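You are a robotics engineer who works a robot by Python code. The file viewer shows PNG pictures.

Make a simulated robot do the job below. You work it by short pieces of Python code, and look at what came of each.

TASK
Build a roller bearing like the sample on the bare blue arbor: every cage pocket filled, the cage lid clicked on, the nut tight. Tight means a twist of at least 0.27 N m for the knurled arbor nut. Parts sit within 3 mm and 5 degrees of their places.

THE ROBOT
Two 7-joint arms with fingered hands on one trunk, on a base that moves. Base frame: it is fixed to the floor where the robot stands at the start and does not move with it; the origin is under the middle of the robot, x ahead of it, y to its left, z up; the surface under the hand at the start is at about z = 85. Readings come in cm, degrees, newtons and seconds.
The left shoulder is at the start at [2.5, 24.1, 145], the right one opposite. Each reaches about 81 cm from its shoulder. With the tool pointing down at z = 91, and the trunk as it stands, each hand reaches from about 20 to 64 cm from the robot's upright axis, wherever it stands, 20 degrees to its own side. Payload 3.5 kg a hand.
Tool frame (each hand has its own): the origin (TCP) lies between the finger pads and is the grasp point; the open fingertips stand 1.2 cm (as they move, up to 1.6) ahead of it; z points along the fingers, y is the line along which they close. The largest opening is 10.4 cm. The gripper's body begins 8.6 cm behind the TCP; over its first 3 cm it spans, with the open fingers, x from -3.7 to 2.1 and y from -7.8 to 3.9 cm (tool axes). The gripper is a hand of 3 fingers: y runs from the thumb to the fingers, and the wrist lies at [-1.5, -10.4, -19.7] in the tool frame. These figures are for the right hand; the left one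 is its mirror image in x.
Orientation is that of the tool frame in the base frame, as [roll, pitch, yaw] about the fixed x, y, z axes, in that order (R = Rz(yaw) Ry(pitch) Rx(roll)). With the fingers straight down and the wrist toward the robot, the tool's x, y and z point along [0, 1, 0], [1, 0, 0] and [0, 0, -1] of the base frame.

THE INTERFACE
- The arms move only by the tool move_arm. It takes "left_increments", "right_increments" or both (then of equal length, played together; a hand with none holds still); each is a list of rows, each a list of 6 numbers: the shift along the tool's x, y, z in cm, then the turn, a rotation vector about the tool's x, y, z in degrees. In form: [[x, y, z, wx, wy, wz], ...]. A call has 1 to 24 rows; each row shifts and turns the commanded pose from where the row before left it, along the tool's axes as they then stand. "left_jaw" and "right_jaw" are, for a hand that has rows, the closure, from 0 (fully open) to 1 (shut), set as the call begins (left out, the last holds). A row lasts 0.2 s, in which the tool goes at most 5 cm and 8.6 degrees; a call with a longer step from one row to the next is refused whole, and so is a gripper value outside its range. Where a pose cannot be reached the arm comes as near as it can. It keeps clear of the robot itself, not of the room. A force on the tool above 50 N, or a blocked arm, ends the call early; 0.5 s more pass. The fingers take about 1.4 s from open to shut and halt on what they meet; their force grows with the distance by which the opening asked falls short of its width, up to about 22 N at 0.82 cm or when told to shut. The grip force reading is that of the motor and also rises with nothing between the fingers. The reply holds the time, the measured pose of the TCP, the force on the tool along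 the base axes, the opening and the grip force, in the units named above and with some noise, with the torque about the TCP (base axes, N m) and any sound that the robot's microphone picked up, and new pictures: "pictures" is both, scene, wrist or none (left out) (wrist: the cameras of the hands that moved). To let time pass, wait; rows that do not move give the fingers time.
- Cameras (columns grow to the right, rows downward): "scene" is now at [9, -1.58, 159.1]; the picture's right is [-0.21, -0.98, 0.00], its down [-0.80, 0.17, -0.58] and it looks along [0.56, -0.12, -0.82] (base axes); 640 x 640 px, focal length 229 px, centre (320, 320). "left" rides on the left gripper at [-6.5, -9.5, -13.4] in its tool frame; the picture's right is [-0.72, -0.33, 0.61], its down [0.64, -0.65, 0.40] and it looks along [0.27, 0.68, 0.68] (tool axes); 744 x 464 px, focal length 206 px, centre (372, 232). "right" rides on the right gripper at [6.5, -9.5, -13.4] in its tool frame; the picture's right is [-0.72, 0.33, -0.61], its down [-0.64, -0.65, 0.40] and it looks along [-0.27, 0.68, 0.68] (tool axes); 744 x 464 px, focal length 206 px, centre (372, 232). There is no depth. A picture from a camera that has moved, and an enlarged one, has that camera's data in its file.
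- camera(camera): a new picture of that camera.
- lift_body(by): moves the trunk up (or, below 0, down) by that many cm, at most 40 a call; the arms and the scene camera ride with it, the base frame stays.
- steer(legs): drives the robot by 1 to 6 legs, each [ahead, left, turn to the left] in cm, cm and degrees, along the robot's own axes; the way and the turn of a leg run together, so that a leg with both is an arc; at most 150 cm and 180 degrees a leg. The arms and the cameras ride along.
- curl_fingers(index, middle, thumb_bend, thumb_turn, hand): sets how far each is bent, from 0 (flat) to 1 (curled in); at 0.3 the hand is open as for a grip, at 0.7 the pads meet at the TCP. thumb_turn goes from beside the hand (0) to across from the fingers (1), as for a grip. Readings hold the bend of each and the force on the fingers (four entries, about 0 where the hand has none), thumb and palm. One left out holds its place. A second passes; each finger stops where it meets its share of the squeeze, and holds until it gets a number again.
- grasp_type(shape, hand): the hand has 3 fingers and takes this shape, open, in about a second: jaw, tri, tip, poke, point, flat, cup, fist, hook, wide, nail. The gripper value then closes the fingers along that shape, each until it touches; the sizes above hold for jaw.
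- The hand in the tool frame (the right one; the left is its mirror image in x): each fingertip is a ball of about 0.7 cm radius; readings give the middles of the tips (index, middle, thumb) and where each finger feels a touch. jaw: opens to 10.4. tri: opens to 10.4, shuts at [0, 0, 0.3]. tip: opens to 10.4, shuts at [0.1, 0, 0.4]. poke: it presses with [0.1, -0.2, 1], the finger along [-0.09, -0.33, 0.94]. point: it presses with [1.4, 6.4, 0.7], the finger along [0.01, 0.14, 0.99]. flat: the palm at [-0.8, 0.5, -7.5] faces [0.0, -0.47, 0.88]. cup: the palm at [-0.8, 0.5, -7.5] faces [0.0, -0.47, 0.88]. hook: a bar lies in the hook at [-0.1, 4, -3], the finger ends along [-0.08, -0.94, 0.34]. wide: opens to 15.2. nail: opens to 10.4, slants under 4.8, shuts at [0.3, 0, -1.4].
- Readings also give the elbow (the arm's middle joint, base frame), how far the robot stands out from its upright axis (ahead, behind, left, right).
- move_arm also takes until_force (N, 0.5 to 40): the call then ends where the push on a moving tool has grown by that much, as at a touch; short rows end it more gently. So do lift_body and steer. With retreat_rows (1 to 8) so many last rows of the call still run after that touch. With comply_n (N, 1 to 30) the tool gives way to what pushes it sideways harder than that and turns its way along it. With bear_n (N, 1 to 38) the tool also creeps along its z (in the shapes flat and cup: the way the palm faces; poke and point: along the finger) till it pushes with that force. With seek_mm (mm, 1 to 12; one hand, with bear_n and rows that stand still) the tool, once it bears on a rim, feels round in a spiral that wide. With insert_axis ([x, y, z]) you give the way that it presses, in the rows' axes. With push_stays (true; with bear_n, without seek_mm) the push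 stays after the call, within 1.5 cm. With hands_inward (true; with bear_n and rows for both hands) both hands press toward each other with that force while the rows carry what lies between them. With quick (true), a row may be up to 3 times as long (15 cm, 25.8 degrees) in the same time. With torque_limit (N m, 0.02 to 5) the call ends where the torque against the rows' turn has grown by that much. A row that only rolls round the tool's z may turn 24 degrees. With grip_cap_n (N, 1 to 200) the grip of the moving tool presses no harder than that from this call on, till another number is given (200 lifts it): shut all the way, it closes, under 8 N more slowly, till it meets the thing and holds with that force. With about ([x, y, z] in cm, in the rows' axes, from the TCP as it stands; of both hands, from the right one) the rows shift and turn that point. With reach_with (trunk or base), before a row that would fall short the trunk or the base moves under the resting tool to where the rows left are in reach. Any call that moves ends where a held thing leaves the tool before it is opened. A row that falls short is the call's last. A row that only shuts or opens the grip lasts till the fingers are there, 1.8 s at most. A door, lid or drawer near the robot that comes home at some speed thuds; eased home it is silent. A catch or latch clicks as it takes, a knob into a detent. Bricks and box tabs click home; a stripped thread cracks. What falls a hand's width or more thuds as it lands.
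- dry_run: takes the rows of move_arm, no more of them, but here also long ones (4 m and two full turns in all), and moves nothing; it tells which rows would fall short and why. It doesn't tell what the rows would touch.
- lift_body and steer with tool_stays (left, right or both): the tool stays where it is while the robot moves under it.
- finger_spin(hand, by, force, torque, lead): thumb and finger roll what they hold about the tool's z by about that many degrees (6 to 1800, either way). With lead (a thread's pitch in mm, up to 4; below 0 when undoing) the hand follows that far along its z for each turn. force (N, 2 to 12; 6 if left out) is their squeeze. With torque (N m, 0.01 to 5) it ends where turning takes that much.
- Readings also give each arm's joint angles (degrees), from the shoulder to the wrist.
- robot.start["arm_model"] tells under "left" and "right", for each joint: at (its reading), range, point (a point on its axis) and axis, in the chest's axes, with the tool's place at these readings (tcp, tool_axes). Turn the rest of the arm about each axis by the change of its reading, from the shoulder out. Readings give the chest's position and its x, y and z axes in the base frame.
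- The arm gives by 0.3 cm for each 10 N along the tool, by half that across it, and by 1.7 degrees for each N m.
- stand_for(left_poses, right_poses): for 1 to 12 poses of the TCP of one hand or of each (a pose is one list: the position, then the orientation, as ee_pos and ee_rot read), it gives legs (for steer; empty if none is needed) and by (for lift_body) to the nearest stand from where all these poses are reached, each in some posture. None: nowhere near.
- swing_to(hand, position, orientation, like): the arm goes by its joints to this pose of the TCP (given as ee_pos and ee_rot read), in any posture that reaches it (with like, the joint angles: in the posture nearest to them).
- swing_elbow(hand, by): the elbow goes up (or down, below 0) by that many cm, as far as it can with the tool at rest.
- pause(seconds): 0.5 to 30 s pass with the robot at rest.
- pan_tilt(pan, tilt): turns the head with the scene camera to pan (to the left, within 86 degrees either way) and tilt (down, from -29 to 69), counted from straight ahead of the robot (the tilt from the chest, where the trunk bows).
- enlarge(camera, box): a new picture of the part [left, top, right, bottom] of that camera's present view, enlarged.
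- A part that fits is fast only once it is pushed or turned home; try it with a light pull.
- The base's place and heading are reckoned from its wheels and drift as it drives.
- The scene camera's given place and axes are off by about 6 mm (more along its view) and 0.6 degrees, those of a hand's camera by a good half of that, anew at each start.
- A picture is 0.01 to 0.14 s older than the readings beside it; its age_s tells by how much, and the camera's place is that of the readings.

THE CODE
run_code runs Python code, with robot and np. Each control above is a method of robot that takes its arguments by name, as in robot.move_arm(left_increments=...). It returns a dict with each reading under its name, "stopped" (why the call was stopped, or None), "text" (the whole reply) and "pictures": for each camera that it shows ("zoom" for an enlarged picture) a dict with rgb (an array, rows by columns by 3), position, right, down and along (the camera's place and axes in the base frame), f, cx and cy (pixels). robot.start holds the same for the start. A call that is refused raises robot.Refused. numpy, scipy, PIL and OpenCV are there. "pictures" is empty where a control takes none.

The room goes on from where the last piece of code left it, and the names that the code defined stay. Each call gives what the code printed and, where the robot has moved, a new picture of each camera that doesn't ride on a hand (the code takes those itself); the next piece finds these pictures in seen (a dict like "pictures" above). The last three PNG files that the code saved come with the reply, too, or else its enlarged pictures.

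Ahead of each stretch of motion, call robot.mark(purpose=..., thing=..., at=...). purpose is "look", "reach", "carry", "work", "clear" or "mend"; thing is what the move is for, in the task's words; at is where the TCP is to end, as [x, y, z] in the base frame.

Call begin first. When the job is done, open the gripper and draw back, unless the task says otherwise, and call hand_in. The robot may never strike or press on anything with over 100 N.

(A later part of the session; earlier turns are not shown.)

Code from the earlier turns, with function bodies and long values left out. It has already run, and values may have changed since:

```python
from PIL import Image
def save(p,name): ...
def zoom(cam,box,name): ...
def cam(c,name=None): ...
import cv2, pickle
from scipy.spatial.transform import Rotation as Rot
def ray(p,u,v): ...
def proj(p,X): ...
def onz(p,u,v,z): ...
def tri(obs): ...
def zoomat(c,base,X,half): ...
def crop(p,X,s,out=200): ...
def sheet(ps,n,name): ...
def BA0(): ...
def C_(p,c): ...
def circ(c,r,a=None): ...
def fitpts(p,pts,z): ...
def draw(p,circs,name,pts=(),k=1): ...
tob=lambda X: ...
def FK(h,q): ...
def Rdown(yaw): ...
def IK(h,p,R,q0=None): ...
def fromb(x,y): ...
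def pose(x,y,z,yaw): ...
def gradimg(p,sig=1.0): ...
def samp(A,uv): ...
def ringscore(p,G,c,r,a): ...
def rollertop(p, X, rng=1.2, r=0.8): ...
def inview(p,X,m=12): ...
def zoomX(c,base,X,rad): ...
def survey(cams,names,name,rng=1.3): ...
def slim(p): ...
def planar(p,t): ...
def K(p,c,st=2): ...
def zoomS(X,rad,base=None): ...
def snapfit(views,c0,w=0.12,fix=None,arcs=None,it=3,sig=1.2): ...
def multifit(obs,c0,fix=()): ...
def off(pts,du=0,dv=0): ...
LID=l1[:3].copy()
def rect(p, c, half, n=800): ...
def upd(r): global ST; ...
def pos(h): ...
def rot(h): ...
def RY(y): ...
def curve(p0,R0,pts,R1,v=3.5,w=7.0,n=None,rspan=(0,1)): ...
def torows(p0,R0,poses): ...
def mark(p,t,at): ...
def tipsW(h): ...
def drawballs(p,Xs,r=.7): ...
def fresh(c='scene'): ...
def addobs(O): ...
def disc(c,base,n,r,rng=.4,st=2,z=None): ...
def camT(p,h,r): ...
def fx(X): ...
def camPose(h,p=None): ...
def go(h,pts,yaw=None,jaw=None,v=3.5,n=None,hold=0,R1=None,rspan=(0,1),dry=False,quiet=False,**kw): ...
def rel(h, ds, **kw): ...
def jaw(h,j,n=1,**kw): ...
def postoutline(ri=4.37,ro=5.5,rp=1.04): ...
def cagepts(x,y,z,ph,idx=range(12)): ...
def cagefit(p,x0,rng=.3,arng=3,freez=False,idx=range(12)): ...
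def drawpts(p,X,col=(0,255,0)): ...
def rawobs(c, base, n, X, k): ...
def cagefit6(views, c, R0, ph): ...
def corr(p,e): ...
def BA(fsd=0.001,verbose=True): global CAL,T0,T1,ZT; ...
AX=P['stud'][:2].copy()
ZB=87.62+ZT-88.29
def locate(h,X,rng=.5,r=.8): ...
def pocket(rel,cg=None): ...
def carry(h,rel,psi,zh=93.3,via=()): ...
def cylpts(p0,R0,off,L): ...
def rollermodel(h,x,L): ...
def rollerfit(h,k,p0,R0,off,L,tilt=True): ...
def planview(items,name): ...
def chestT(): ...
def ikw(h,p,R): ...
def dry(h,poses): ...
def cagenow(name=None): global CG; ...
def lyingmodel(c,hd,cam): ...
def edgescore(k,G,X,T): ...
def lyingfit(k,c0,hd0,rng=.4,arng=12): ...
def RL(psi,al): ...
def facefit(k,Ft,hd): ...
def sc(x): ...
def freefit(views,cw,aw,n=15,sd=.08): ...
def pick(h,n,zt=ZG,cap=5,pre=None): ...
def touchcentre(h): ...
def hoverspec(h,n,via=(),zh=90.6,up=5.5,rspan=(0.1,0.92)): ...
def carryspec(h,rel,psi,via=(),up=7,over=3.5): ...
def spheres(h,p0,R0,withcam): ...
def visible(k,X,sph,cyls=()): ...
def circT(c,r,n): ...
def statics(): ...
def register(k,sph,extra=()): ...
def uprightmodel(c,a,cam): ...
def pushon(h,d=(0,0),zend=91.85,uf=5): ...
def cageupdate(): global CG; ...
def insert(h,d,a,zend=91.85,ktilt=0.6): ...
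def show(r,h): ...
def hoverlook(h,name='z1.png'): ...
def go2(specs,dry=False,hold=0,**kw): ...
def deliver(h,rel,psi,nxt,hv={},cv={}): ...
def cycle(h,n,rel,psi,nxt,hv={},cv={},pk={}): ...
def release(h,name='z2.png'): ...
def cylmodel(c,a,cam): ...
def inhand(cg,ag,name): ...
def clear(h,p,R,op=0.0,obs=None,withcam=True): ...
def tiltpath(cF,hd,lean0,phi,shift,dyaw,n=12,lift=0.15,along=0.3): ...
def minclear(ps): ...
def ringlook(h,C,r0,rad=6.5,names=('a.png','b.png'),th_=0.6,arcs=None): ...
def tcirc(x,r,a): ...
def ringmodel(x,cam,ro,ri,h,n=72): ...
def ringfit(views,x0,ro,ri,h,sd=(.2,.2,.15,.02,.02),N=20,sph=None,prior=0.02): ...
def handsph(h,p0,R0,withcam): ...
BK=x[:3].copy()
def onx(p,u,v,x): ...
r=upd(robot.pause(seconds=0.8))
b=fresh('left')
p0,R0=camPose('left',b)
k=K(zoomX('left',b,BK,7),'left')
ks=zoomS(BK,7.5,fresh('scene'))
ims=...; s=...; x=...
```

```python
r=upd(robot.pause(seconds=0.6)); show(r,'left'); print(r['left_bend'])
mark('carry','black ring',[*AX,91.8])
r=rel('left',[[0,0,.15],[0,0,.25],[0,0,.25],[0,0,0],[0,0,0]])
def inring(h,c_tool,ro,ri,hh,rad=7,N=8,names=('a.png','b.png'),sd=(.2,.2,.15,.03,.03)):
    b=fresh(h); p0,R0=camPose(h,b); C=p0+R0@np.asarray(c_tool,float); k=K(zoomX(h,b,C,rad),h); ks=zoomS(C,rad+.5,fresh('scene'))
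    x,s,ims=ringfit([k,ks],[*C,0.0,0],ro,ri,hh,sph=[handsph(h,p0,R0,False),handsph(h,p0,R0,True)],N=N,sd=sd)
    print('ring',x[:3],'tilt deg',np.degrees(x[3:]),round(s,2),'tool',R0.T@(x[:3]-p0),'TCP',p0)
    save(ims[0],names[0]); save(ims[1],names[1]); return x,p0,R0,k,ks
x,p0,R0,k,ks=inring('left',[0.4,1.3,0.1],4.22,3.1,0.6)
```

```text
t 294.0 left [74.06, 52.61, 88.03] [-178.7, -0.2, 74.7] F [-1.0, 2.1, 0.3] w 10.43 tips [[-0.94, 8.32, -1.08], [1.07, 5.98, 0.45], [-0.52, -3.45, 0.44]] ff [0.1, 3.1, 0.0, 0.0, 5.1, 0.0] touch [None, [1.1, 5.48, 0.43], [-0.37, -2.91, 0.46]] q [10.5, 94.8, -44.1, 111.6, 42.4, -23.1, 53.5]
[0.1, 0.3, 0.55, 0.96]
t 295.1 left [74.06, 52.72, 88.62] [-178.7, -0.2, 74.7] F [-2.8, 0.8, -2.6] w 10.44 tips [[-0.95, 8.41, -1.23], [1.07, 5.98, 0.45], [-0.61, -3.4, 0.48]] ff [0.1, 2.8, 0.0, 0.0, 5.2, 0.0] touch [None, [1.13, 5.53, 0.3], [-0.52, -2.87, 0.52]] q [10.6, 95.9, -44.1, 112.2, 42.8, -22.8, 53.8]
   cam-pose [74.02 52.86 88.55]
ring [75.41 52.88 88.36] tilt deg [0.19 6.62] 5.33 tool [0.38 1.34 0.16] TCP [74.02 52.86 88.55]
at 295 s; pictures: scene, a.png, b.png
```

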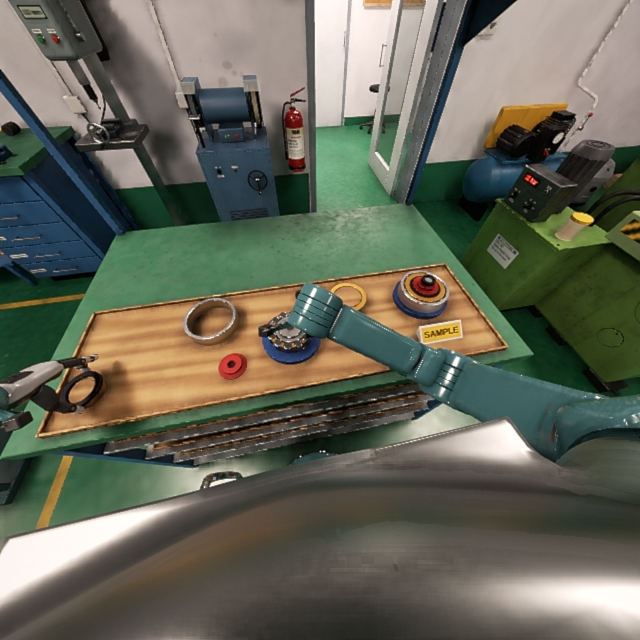

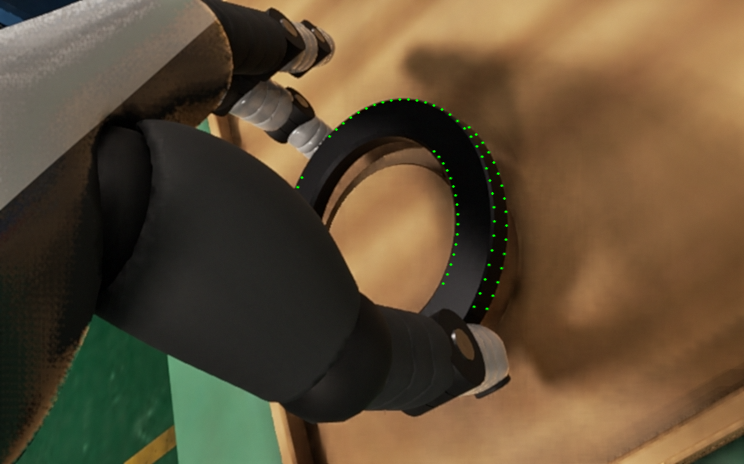

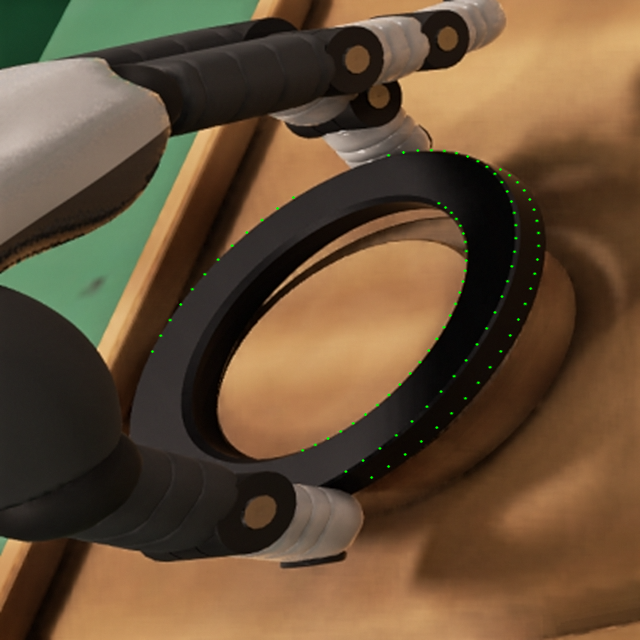

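```python
mark('mend','black ring',[74.05,52.7,88.0])
r=rel('left',[[0,0,-.25],[0,0,-.25],[0,0,-.15]])
r=upd(robot.curl_fingers(middle=0.39,hand='left')); show(r,'left'); print(r['left_bend'])
x,p0,R0,k,ks=inring('left',[0.4,1.3,0.1],4.22,3.1,0.6)
```

```text
t 296.0 left [73.98, 52.68, 88.15] [-178.8, -0.2, 74.7] F [-2.2, 1.1, 1.3] w 10.43 tips [[-0.95, 8.41, -1.23], [1.07, 5.98, 0.45], [-0.61, -3.4, 0.48]] ff [0.0, 3.2, 0.0, 0.0, 4.6, 0.0] touch [None, [1.09, 5.44, 0.39], [-0.41, -2.8, 0.46]] q [10.5, 95.1, -44.5, 111.8, 41.5, -22.7, 54.4]
   cam-pose [74.04 52.68 88.  ]
t 296.8 left [74.0, 52.68, 88.15] [-178.8, -0.2, 74.7] F [0.0, 0.4, 1.7] w 10.42 tips [[-0.95, 8.41, -1.23], [1.25, 5.92, 0.38], [-0.68, -3.39, 0.48]] ff [0.1, 5.6, 0.0, 0.0, 5.4, 0.0] touch [None, [1.11, 5.48, 0.39], [-0.64, -2.86, 0.52]] q [10.5, 95.1, -44.5, 111.7, 41.5, -22.7, 54.4]
[0.1, 0.3, 0.55, 0.96]
ring [75.24 52.69 88.15] tilt deg [0.   0.63] 5.12 tool [ 0.31  1.14 -0.17] TCP [74.06 52.69 88.  ]
at 297 s; pictures: scene, a.png, b.png
```

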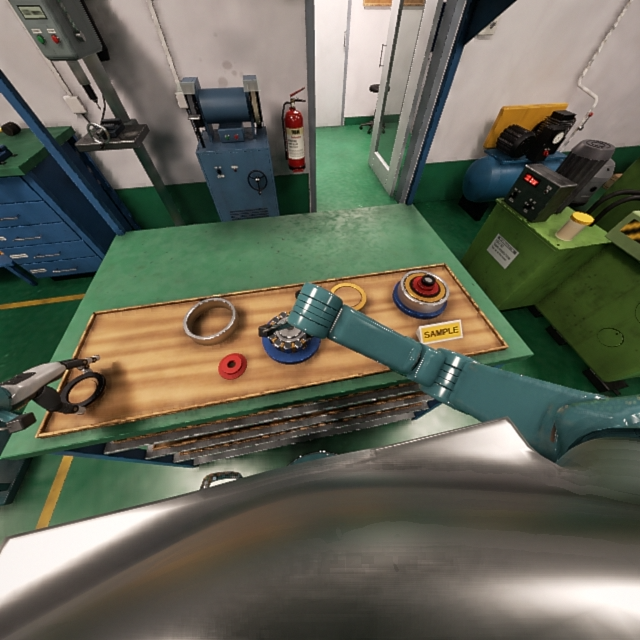

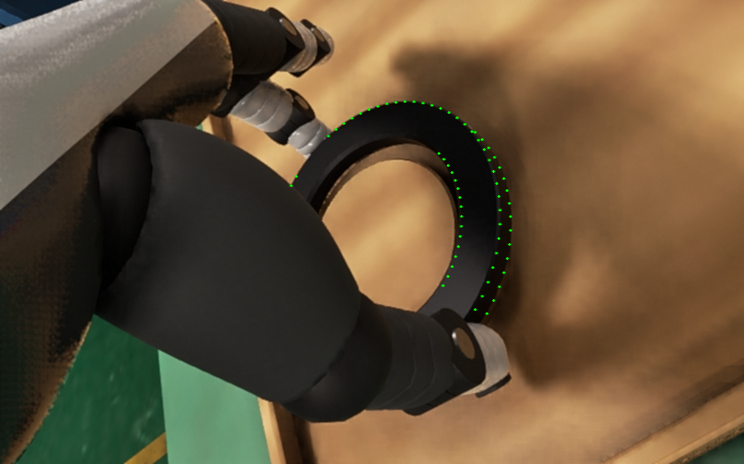

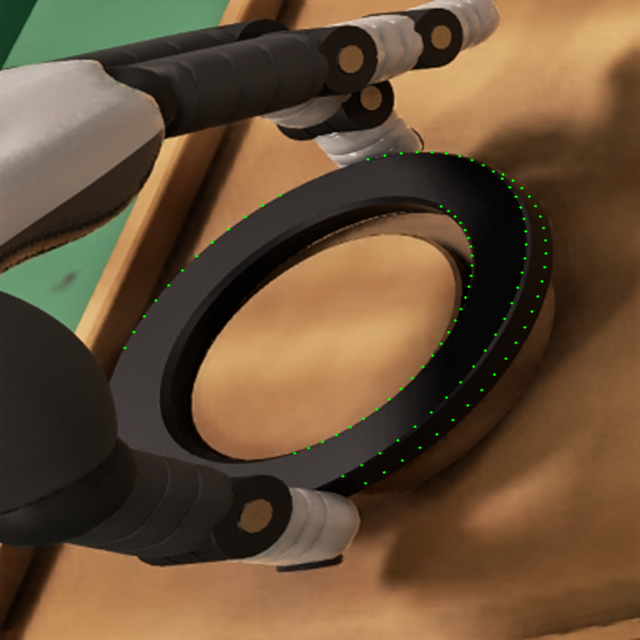

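```python
mark('carry','black ring',[*AX,91.8])
r=rel('left',[[-.12,0.03,.15],[-.03,0,.35],[0,0,.6],[0,0,.5]])
x,p0,R0,k,ks=inring('left',[0.35,1.22,0.0],4.22,3.1,0.6)
```

```text
t 298.1 left [73.85, 52.69, 89.69] [-178.7, -0.2, 74.7] F [0.1, -0.2, -0.8] w 10.5 tips [[-0.95, 8.41, -1.23], [1.14, 5.92, 0.43], [-0.68, -3.39, 0.48]] ff [0.1, 5.6, 0.0, 0.0, 5.5, 0.0] touch [None, [1.14, 5.53, 0.53], [-0.57, -2.93, 0.42]] q [10.8, 98.1, -43.9, 113.7, 44.0, -22.5, 54.2]
   cam-pose [73.78 52.85 89.67]
ring [75.26 52.86 89.48] tilt deg [0.59 3.79] 6.32 tool [0.39 1.44 0.16] TCP [73.78 52.85 89.67]
at 298 s; pictures: scene, a.png, b.png
```

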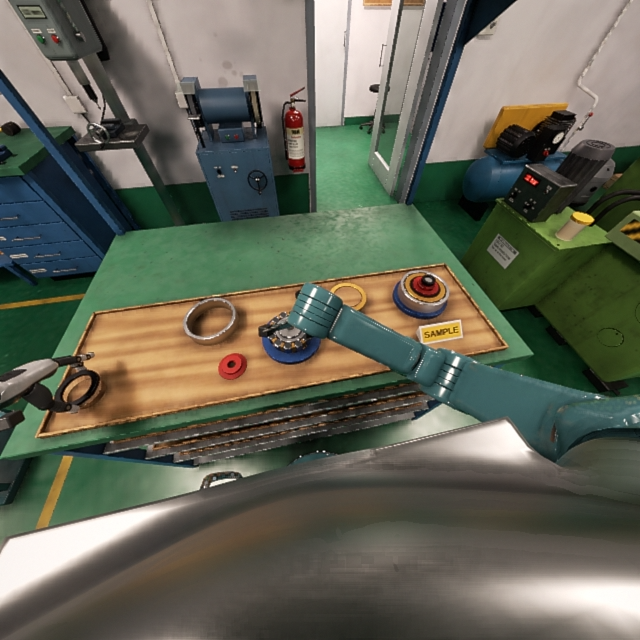

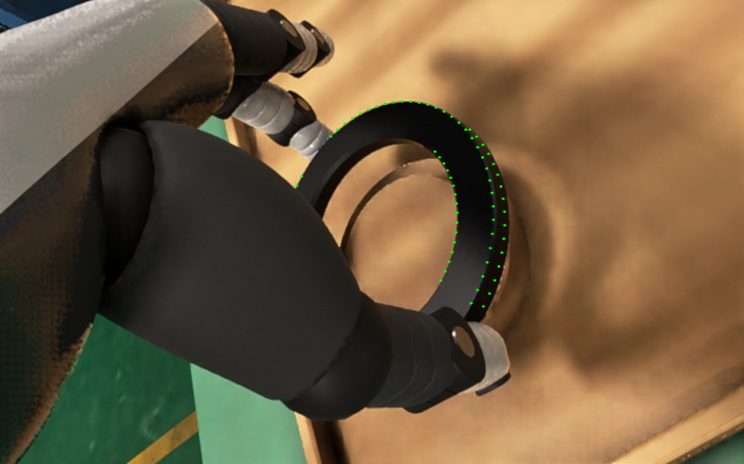

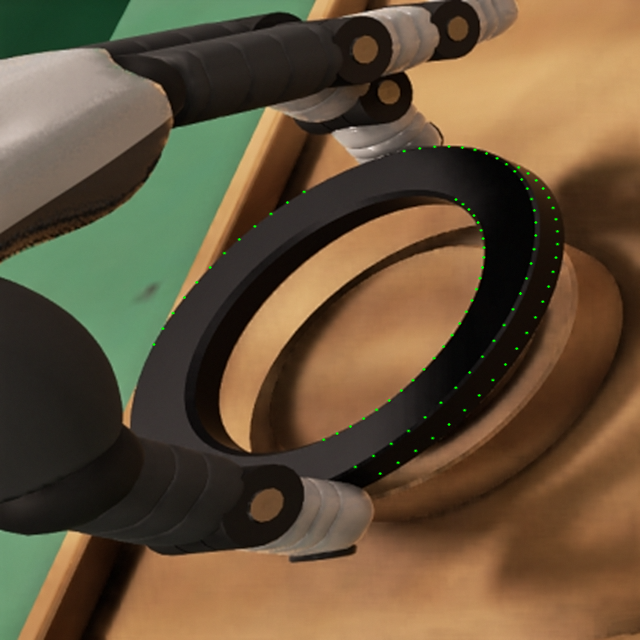

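```python
r=upd(robot.pause(seconds=0.5)); show(r,'left')
x,p0,R0,k,ks=inring('left',[0.38,1.3,0.05],4.22,3.1,0.6,sd=(.2,.2,.15,.04,.08),N=14)
```

```text
t 298.6 left [73.85, 52.7, 89.67] [-178.7, -0.2, 74.7] F [-0.4, -0.4, -1.4] w 10.49 tips [[-0.95, 8.41, -1.23], [1.14, 5.92, 0.43], [-0.68, -3.39, 0.48]] ff [0.0, 5.6, 0.0, 0.0, 5.7, 0.0] touch [None, [1.14, 5.49, 0.42], [-0.65, -2.93, 0.47]] q [10.8, 98.1, -43.9, 113.6, 44.0, -22.5, 54.2]
ring [75.24 52.86 89.48] tilt deg [0.63 3.82] 6.35 tool [0.39 1.42 0.14] TCP [73.77 52.85 89.65]
at 299 s; pictures: scene, a.png, b.png
```

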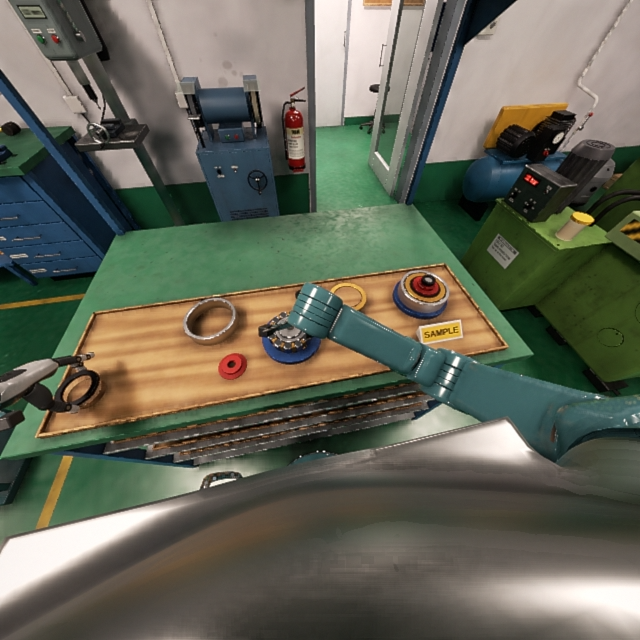

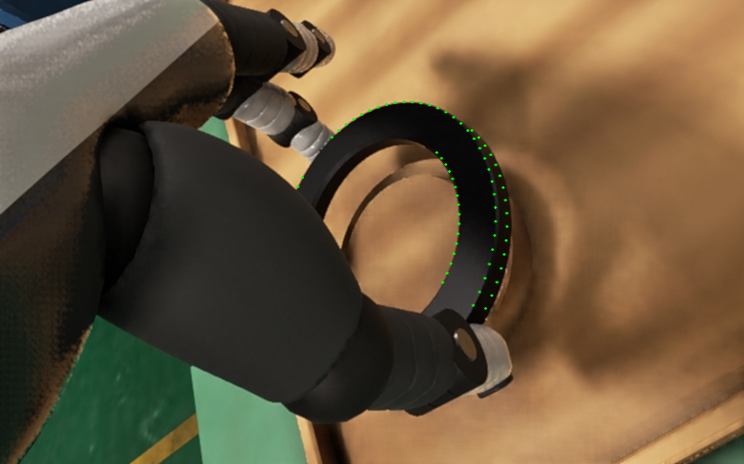

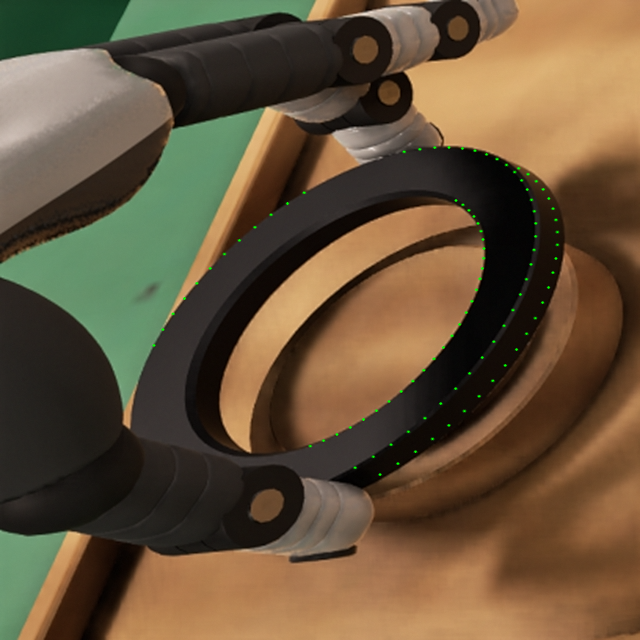

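```python
def tripix(obs,p0,R0): return R0.T@(tri(obs)[0]-p0)
print('middle DIP',tripix([(k,298,103),(ks,388,91)],p0,R0),'thumb IP',tripix([(k,464,343),(ks,266,504)],p0,R0))
nW=np.array([x[3],x[4],1.]); nW/=np.linalg.norm(nW); nT=R0.T@nW; cT=np.array([0.35,1.32,0.08])
def levelR(psi,nT):
    R=RY(psi); n=R@nT; ax=np.cross(n,[0,0,1]); return Rot.from_rotvec(ax/np.linalg.norm(ax)*np.arcsin(np.linalg.norm(ax))).as_matrix()@R
R1=levelR(-41,nT); g=np.array([*AX,92.45])-R1@cT
LD=fx(LID); Rr_=RY(22); gl=LD+[0,0,5]-Rr_@[-0.3,2.1,0]; pr=camPose('right')[0]
print(dry('right',[(gl,Rr_),(gl-[0,0,5],Rr_),(np.array([*AX,97])-Rr_@[-0.3,2.1,0],Rr_),(np.array([*AX,91])-Rr_@[-0.3,2.1,0],Rr_)]).split('\n')[0])
sp={'left':dict(pts=[p0+[0,0,7],g+[1,8,6],g+[0,0,5],g],R1=R1,rspan=(0.05,0.8),v=3.3),'right':dict(pts=[pr+[0,-1,5],gl+[0,0,3.5],gl],R1=Rr_,rspan=(0.15,0.95))}
path=curve(p0,R0,sp['left']['pts'],R1,3.3,rspan=(0.05,0.8)); print(len(path)); print(np.array([p+R@cT for p,R in path[-9:]]))
go2(sp,dry=True,hold=1)
```

```text
middle DIP [ 0.46  6.83 -1.09] thumb IP [-1.42 -3.71 -1.51]
every row is in reach
22
[[69.79 19.37 98.03]
 [69.3  16.27 98.1 ]
 [68.81 13.16 98.12]
 [68.36 10.09 98.04]
 [67.99  7.18 97.35]
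 [67.79  5.61 95.52]
 [67.74  5.15 93.84]
 [67.73  5.07 92.79]
 [67.73  5.06 92.45]]
22 every row is in reach
left fingertips at the last pose, as now bent (base frame): [[72.2, -0.9, 93.5], [71.8, 2.5, 92.1], [63.5, 7.2, 92.1]]
right fingertips at the last pose, as now bent (base frame): [[72.4, -14.3, 92.5], [70.1, -16.2, 97.7], [67.8, -16.2, 92.6]]
at 299 s; pictures: scene
```

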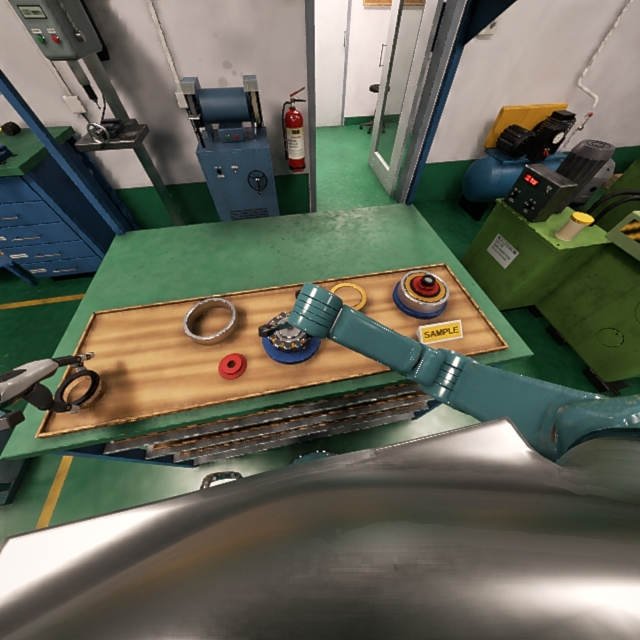

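```python
mark('carry','black ring',[g[0],g[1],91.7])
r=go2(sp,hold=1)
x,p0,R0,k,ks=inring('left',cT,4.22,3.1,0.6,rad=6.5,sd=(.2,.2,.15,.04,.04),N=14)
print('to axis',AX-x[:2])
```

```text
t 303.4 left [66.57, 5.61, 92.49] [-178.4, -3.8, 48.8] F [1.0, 0.8, -0.9] w 10.63 tips [[-0.99, 8.59, -1.27], [1.19, 5.86, 0.5], [-0.68, -3.39, 0.48]] ff [0.0, 5.4, 0.0, 0.1, 5.5, 0.0] touch [None, [1.06, 5.5, 0.49], [-0.55, -2.87, 0.47]] q [47.5, 14.3, -62.8, 111.1, 18.9, -90.9, 42.8]
   cam-pose [66.69  5.58 92.46] err [ 0.19 -0.08 -0.08] rot err [-0.21 -0.08  0.05]
t 303.4 right [70.19, -15.41, 92.86] [179.9, 0.2, 112.3] F [-0.6, 0.2, -0.6] w 3.38 tips [[0.01, 2.4, 0.41], [-0.9, -0.39, -4.74], [0.04, -2.59, 0.25]] ff [0.0, 0.0, 0.1, 0.0, 0.0, 0.1] touch None q [40.8, 37.4, -34.7, 100.4, 51.7, -70.7, -1.9]
   cam-pose [ 69.99 -15.27  92.71] err [-0.09  0.02 -0.18] rot err [-0.22 -0.12  0.04]
ring [67.77  5.04 92.52] tilt deg [2.15 1.41] 3.32 tool [ 0.31  1.17 -0.07] TCP [66.69  5.58 92.46]
to axis [-0.04  0.02]
at 303 s; pictures: scene, a.png, b.png
```

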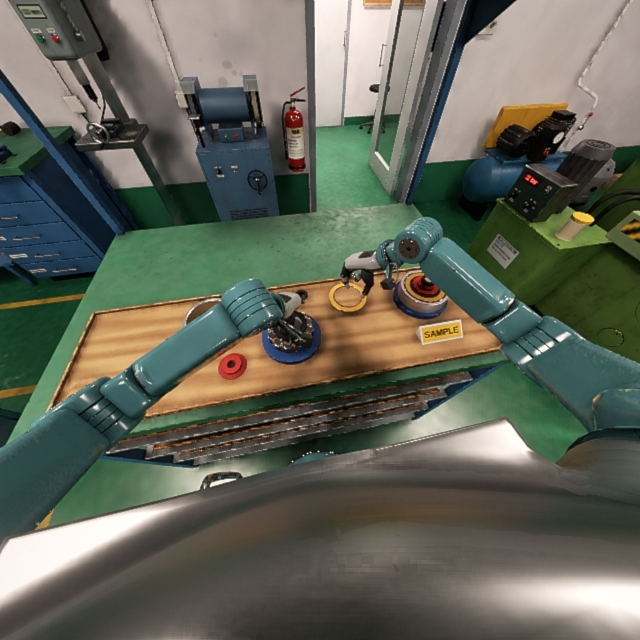

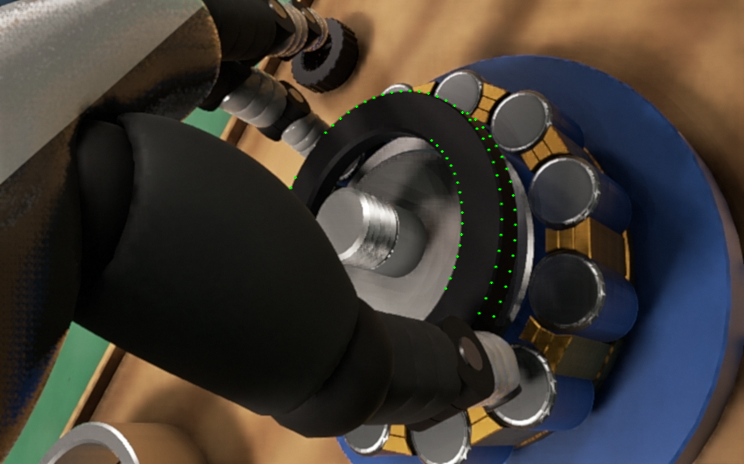

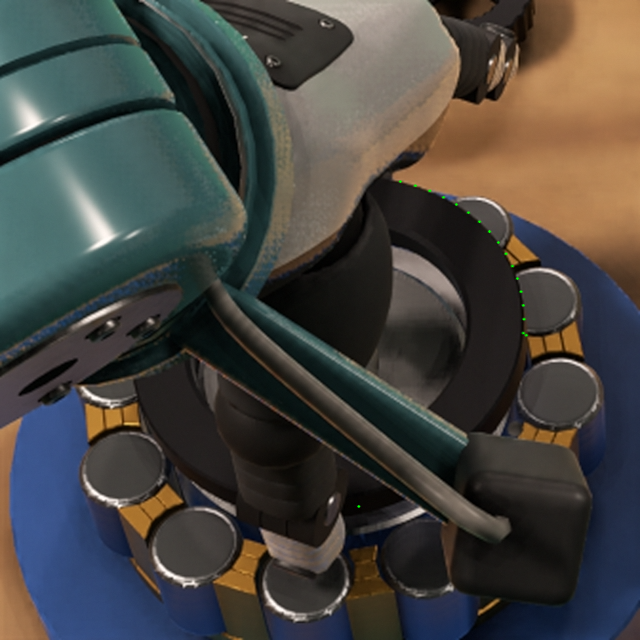

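```python
br=fresh('right'); kr=K(zoomX('right',br,[*AX,91],8),'right')
draw(kr,[[*x[:3],4.22],[*AX,ZB,7.78],[*AX,93.8,.87]],'a.png',k=1.5)
```

```text
at 303 s; pictures: a.png
```

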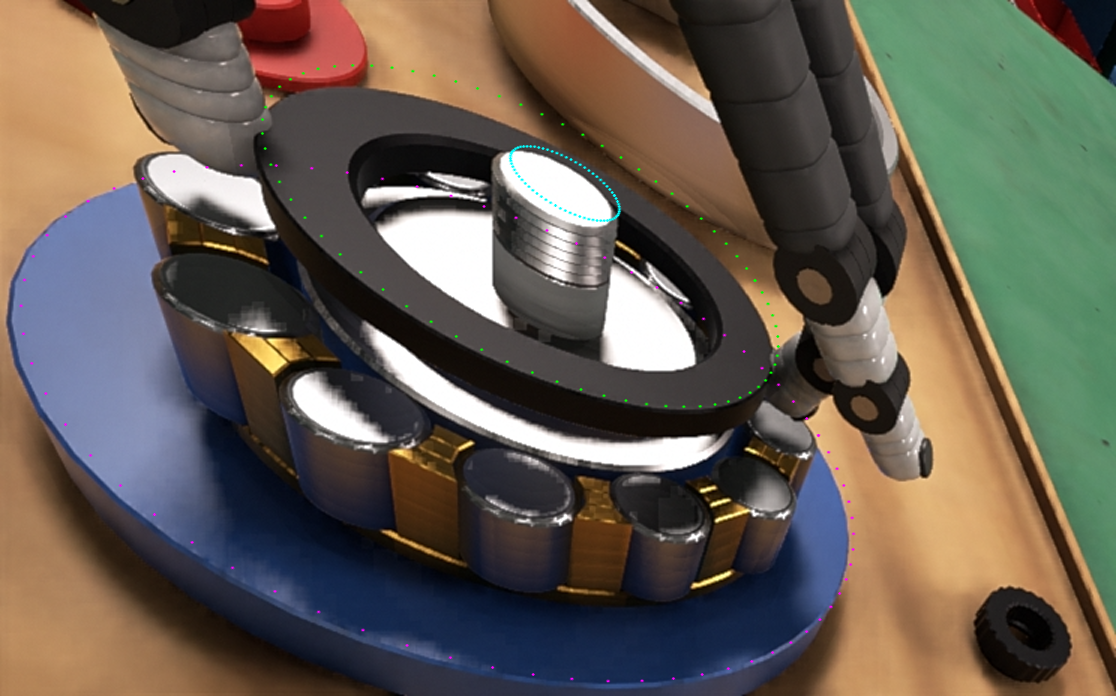

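```python
def regviews(h,C,rad,ringc=None,hide=None):
    o='right' if h=='left' else 'left'
    b=fresh(h); p0,R0=camPose(h,b); bo=fresh(o); po,Ro=camPose(o,bo)
    vs=[(K(zoomX(h,b,C,rad),h),handsph(h,p0,R0,False)),(zoomS(C,rad+.5,fresh('scene')),handsph(h,p0,R0,True)),(K(zoomX(o,bo,C,rad),o),handsph(h,p0,R0,True))]
    so=handsph(o,po,Ro,False); vs[2]=(vs[2][0],(np.concatenate([vs[2][1][0],so[0]]),np.concatenate([vs[2][1][1],so[1]])))
    out=[];shs=[]
    for i,(k_,s_) in enumerate(vs):
        if i==1: sh=np.zeros(3); sc_=0; n_=0
        else: sh,sc_,Xs=register(k_,s_,hide or []); n_=len(Xs)
        print('view',i,'reg',sh,round(sc_,2),n_); out.append((dict(k_,position=k_['position']-sh),s_)); shs.append(sh)
    return out,p0-shs[0],R0
vs,p0,R0=regviews('left',np.array([*AX,91.3]),8,hide=[(AX,4.3,91.6,92.6)])
x,s,ims=ringfit([v[0] for v in vs],[*AX,92.35,0.06,0.06],4.22,3.1,0.6,sph=[v[1] for v in vs],N=16,sd=(.15,.15,.15,.04,.04))
print(x[:3],np.degrees(x[3:]),s,'tool',R0.T@(x[:3]-p0),'to axis',AX-x[:2])
save(ims[0],'a.png'); save(ims[1],'b.png'); save(drawpts(ims[2],statics()[0],(255,0,255)),'c.png')
```

```text
view 0 reg [ 0.09 -0.03  0.  ] 4.53 232
view 1 reg [0. 0. 0.] 0 0
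view 2 reg [-0.22 -0.2   0.  ] 4.84 324
[67.79  5.04 92.36] [1.93 3.03] 8.810594937031432 tool [0.35 1.28 0.1 ] to axis [-0.06  0.02]
at 303 s; pictures: a.png, b.png, c.png
```

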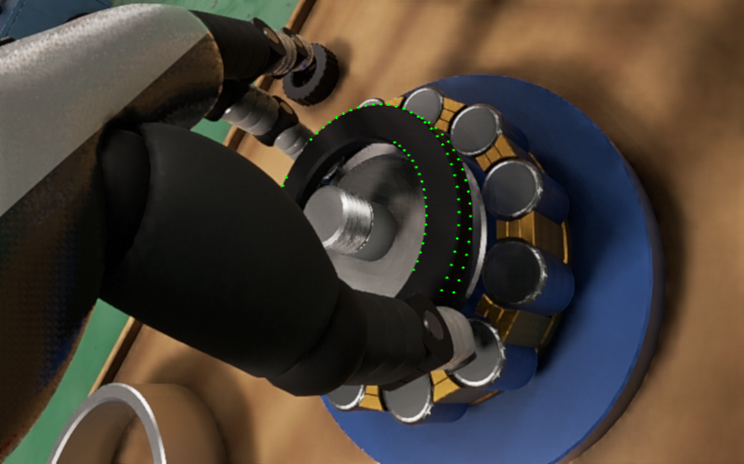

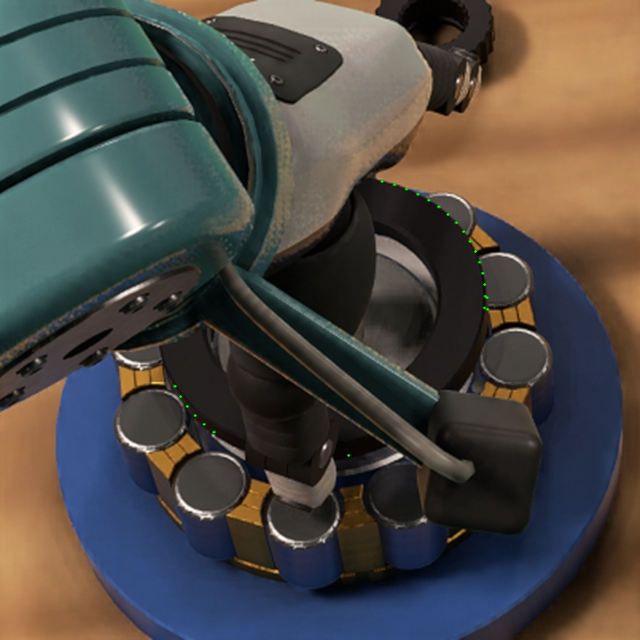

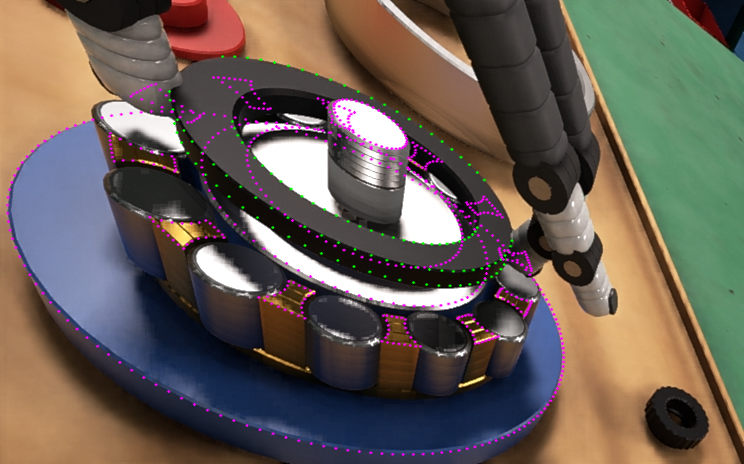

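```python
def levelmove(h,x,p0,R0,target,zs,hh=0.6,kt=1.0,**kw):
    n=np.array([x[3],x[4],1.]); n/=np.linalg.norm(n); c=x[:3]-n*hh/2
    dR=Rot.from_rotvec(kt*np.cross(n,[0,0,1])).as_matrix(); R1=dR@R0
    p1=np.array([target[0],target[1],c[2]])+dR@(p0-c)
    r=upd(robot.move_arm(**{h+'_increments':torows(p0,R0,[(p1-[0,0,z],R1) for z in zs])},**kw)); show(r,h); return r
r=levelmove('left',x,p0,R0,AX,[0.05,0.2,0.35,0.5,0.62,0.74,0.86,0.98],until_force=3)
vs,p0,R0=regviews('left',np.array([*AX,91.0]),8,hide=[(AX,4.3,90.9,91.8)])
x,s,ims=ringfit([v[0] for v in vs],[*AX,91.65,0.0,0.0],4.22,3.1,0.6,sph=[v[1] for v in vs],N=12,sd=(.15,.15,.15,.04,.04))
print(x[:3],np.degrees(x[3:]),s,'tool',R0.T@(x[:3]-p0),'to axis',AX-x[:2])
save(ims[0],'a.png'); save(ims[2],'c.png')
```

```text
t 305.6 left [66.49, 5.33, 91.99] [-178.2, -7.5, 48.8] F [-0.3, 0.1, 0.5] w 10.61 tips [[-0.99, 8.54, -1.3], [1.19, 5.86, 0.5], [-0.68, -3.39, 0.48]] ff [0.1, 7.5, 0.0, 0.0, 5.4, 0.0] touch [None, [0.99, 5.63, 0.71], [-0.56, -2.9, 0.46]] q [48.0, 12.9, -65.3, 109.9, 15.8, -92.7, 42.9]
   > stopped in row 8 (left hand): the force on the tool changed by as much as was asked; the commanded pose now lies on the row's line, as far along as the tool got
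view 0 reg [-0.02  0.11  0.  ] 4.39 219
view 1 reg [0. 0. 0.] 0 0
view 2 reg [-0.24 -0.23  0.  ] 4.65 291
[67.67  4.99 91.71] [-0.38 -0.08] 8.121361292223913 tool [0.36 1.28 0.08] to axis [0.06 0.07]
at 306 s; pictures: scene, a.png, c.png
```

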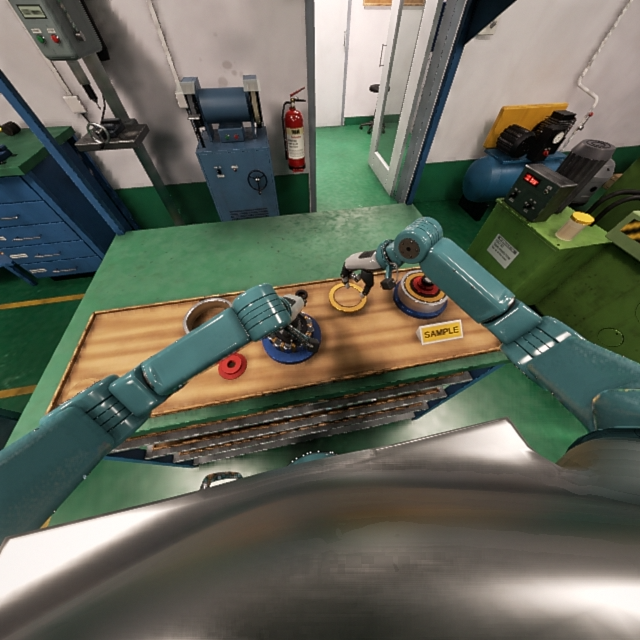

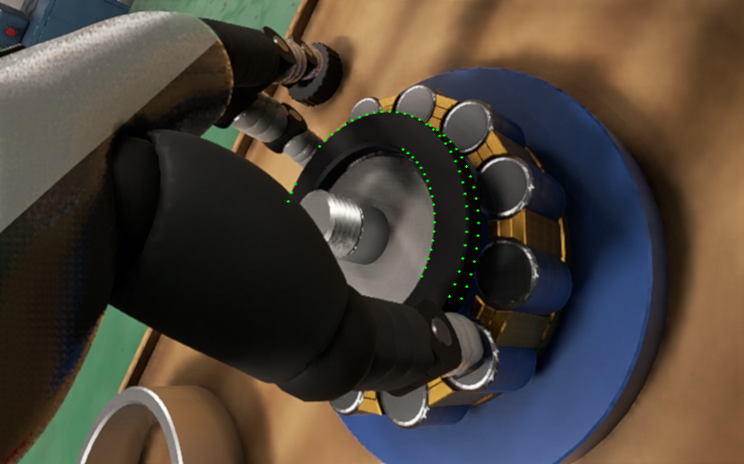

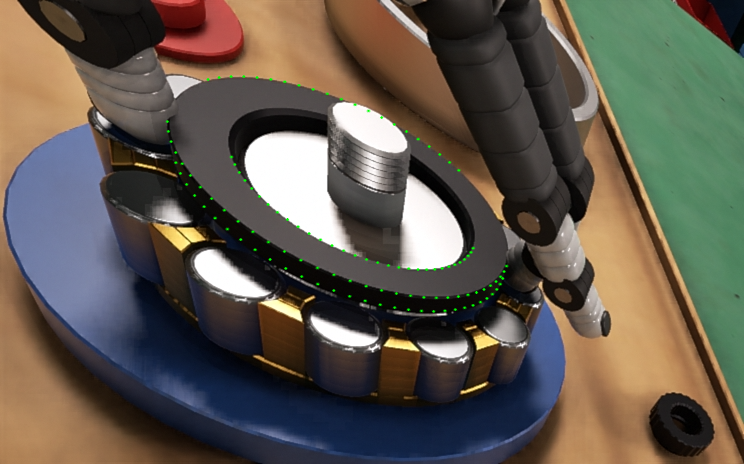

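```python
r=rel('left',[[0.04,0.05,0.02]])
mark('clear','black ring',pos('left'))
r=upd(robot.curl_fingers(middle=0.24,thumb_bend=0.36,hand='left')); show(r,'left'); print(r['left_bend'])
if r['left_finger forces'][4]>0.5:
    r=upd(robot.pause(seconds=0.6)); show(r,'left'); print(r['left_bend'])
vs,p0,R0=regviews('left',np.array([*AX,91.0]),8,hide=[(AX,4.3,90.5,91.3)])
x,s,ims=ringfit([v[0] for v in vs],[*AX,91.25,0.0,0.0],4.22,3.1,0.6,sph=[v[1] for v in vs],N=14,sd=(.15,.15,.25,.05,.05))
print(x[:3],np.degrees(x[3:]),s,'to axis',AX-x[:2])
save(ims[0],'a.png'); save(ims[2],'c.png')
```

```text
t 306.1 left [66.57, 5.55, 91.9] [-178.1, -7.5, 48.8] F [0.4, 0.4, -1.1] w 10.62 tips [[-0.99, 8.54, -1.3], [1.19, 5.86, 0.5], [-0.68, -3.39, 0.48]] ff [0.2, 5.9, 0.0, 0.0, 5.5, 0.0] touch [None, [1.06, 5.38, 0.52], [-0.58, -2.86, 0.48]] q [48.0, 13.0, -65.2, 110.0, 16.1, -92.9, 42.7]
   cam-pose [66.6   5.64 91.86]
t 307.4 left [66.52, 5.66, 91.95] [-178.1, -7.5, 48.8] F [-0.7, -0.5, 0.0] w 12.75 tips [[-1.0, 8.63, -1.22], [1.12, 6.92, 0.22], [-0.32, -5.57, 0.15]] ff [0.0, 0.0, 0.1, 0.0, 0.1, 0.1] touch None q [48.1, 12.9, -65.1, 109.9, 16.2, -93.0, 42.7]
[0.09, 0.24, 0.33, 1.0]
view 0 reg [ 0.08 -0.07  0.  ] 4.69 276
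view 1 reg [0. 0. 0.] 0 0
view 2 reg [-0.23 -0.21  0.  ] 5.94 407
[67.74  5.06 91.31] [0.58 0.93] 8.983832969805189 to axis [-0.01  0.  ]
at 307 s; pictures: scene, a.png, c.png
```

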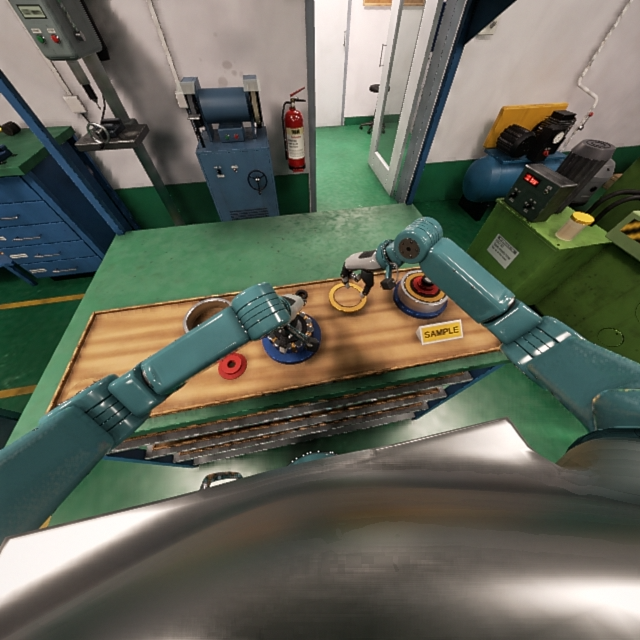

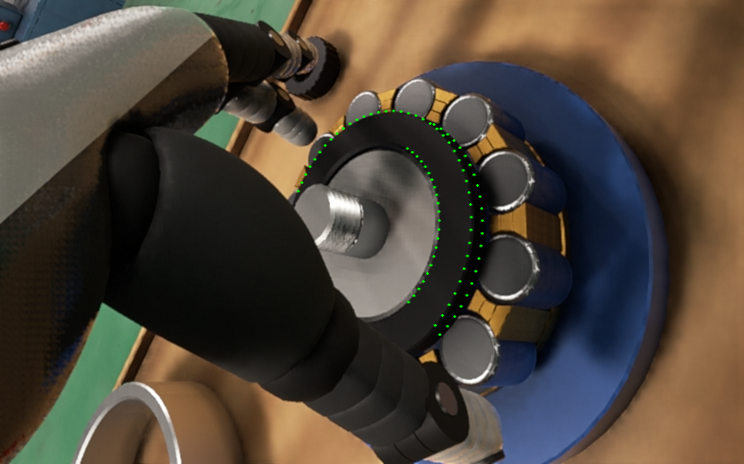

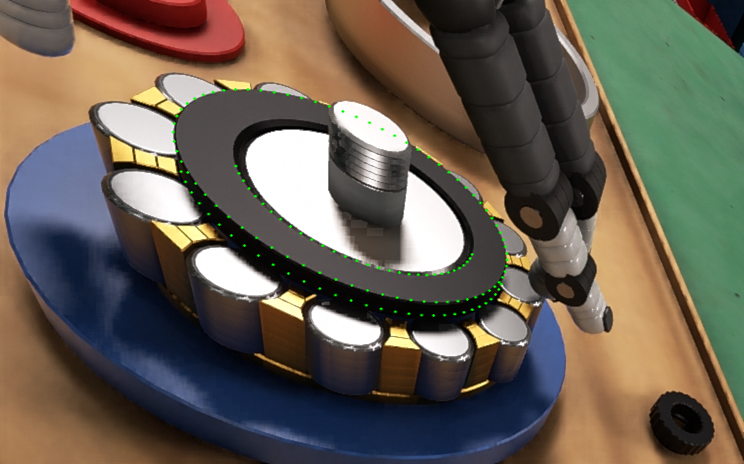

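```python
br=fresh('right'); kr=K(zoomX('right',br,[*AX,91],4.5),'right'); kr=dict(kr,position=kr['position']-np.array([-0.23,-0.21,0]))
kr['rgb']=np.clip(255*(kr['rgb']/255.)**0.55,0,255).astype(np.uint8)
Image.fromarray(cv2.resize(kr['rgb'],None,fx=2,fy=2,interpolation=cv2.INTER_CUBIC)).save('a.png')
draw(kr,[[*AX,91.3,4.22],[*AX,90.55,4.22],[*AX,91.23,2.82]],'b.png',k=2)
bl=fresh('left'); kl=K(zoomX('left',bl,[*AX,91],5),'left'); kl=dict(kl,position=kl['position']-np.array([0.08,-0.07,0])); kl['rgb']=np.clip(255*(kl['rgb']/255.)**0.55,0,255).astype(np.uint8)
draw(kl,[[*AX,91.3,4.22],[*AX,90.55,4.22],[*AX,91.23,2.82]],'c.png',k=2)
```

```text
at 307 s; pictures: a.png, b.png, c.png
```

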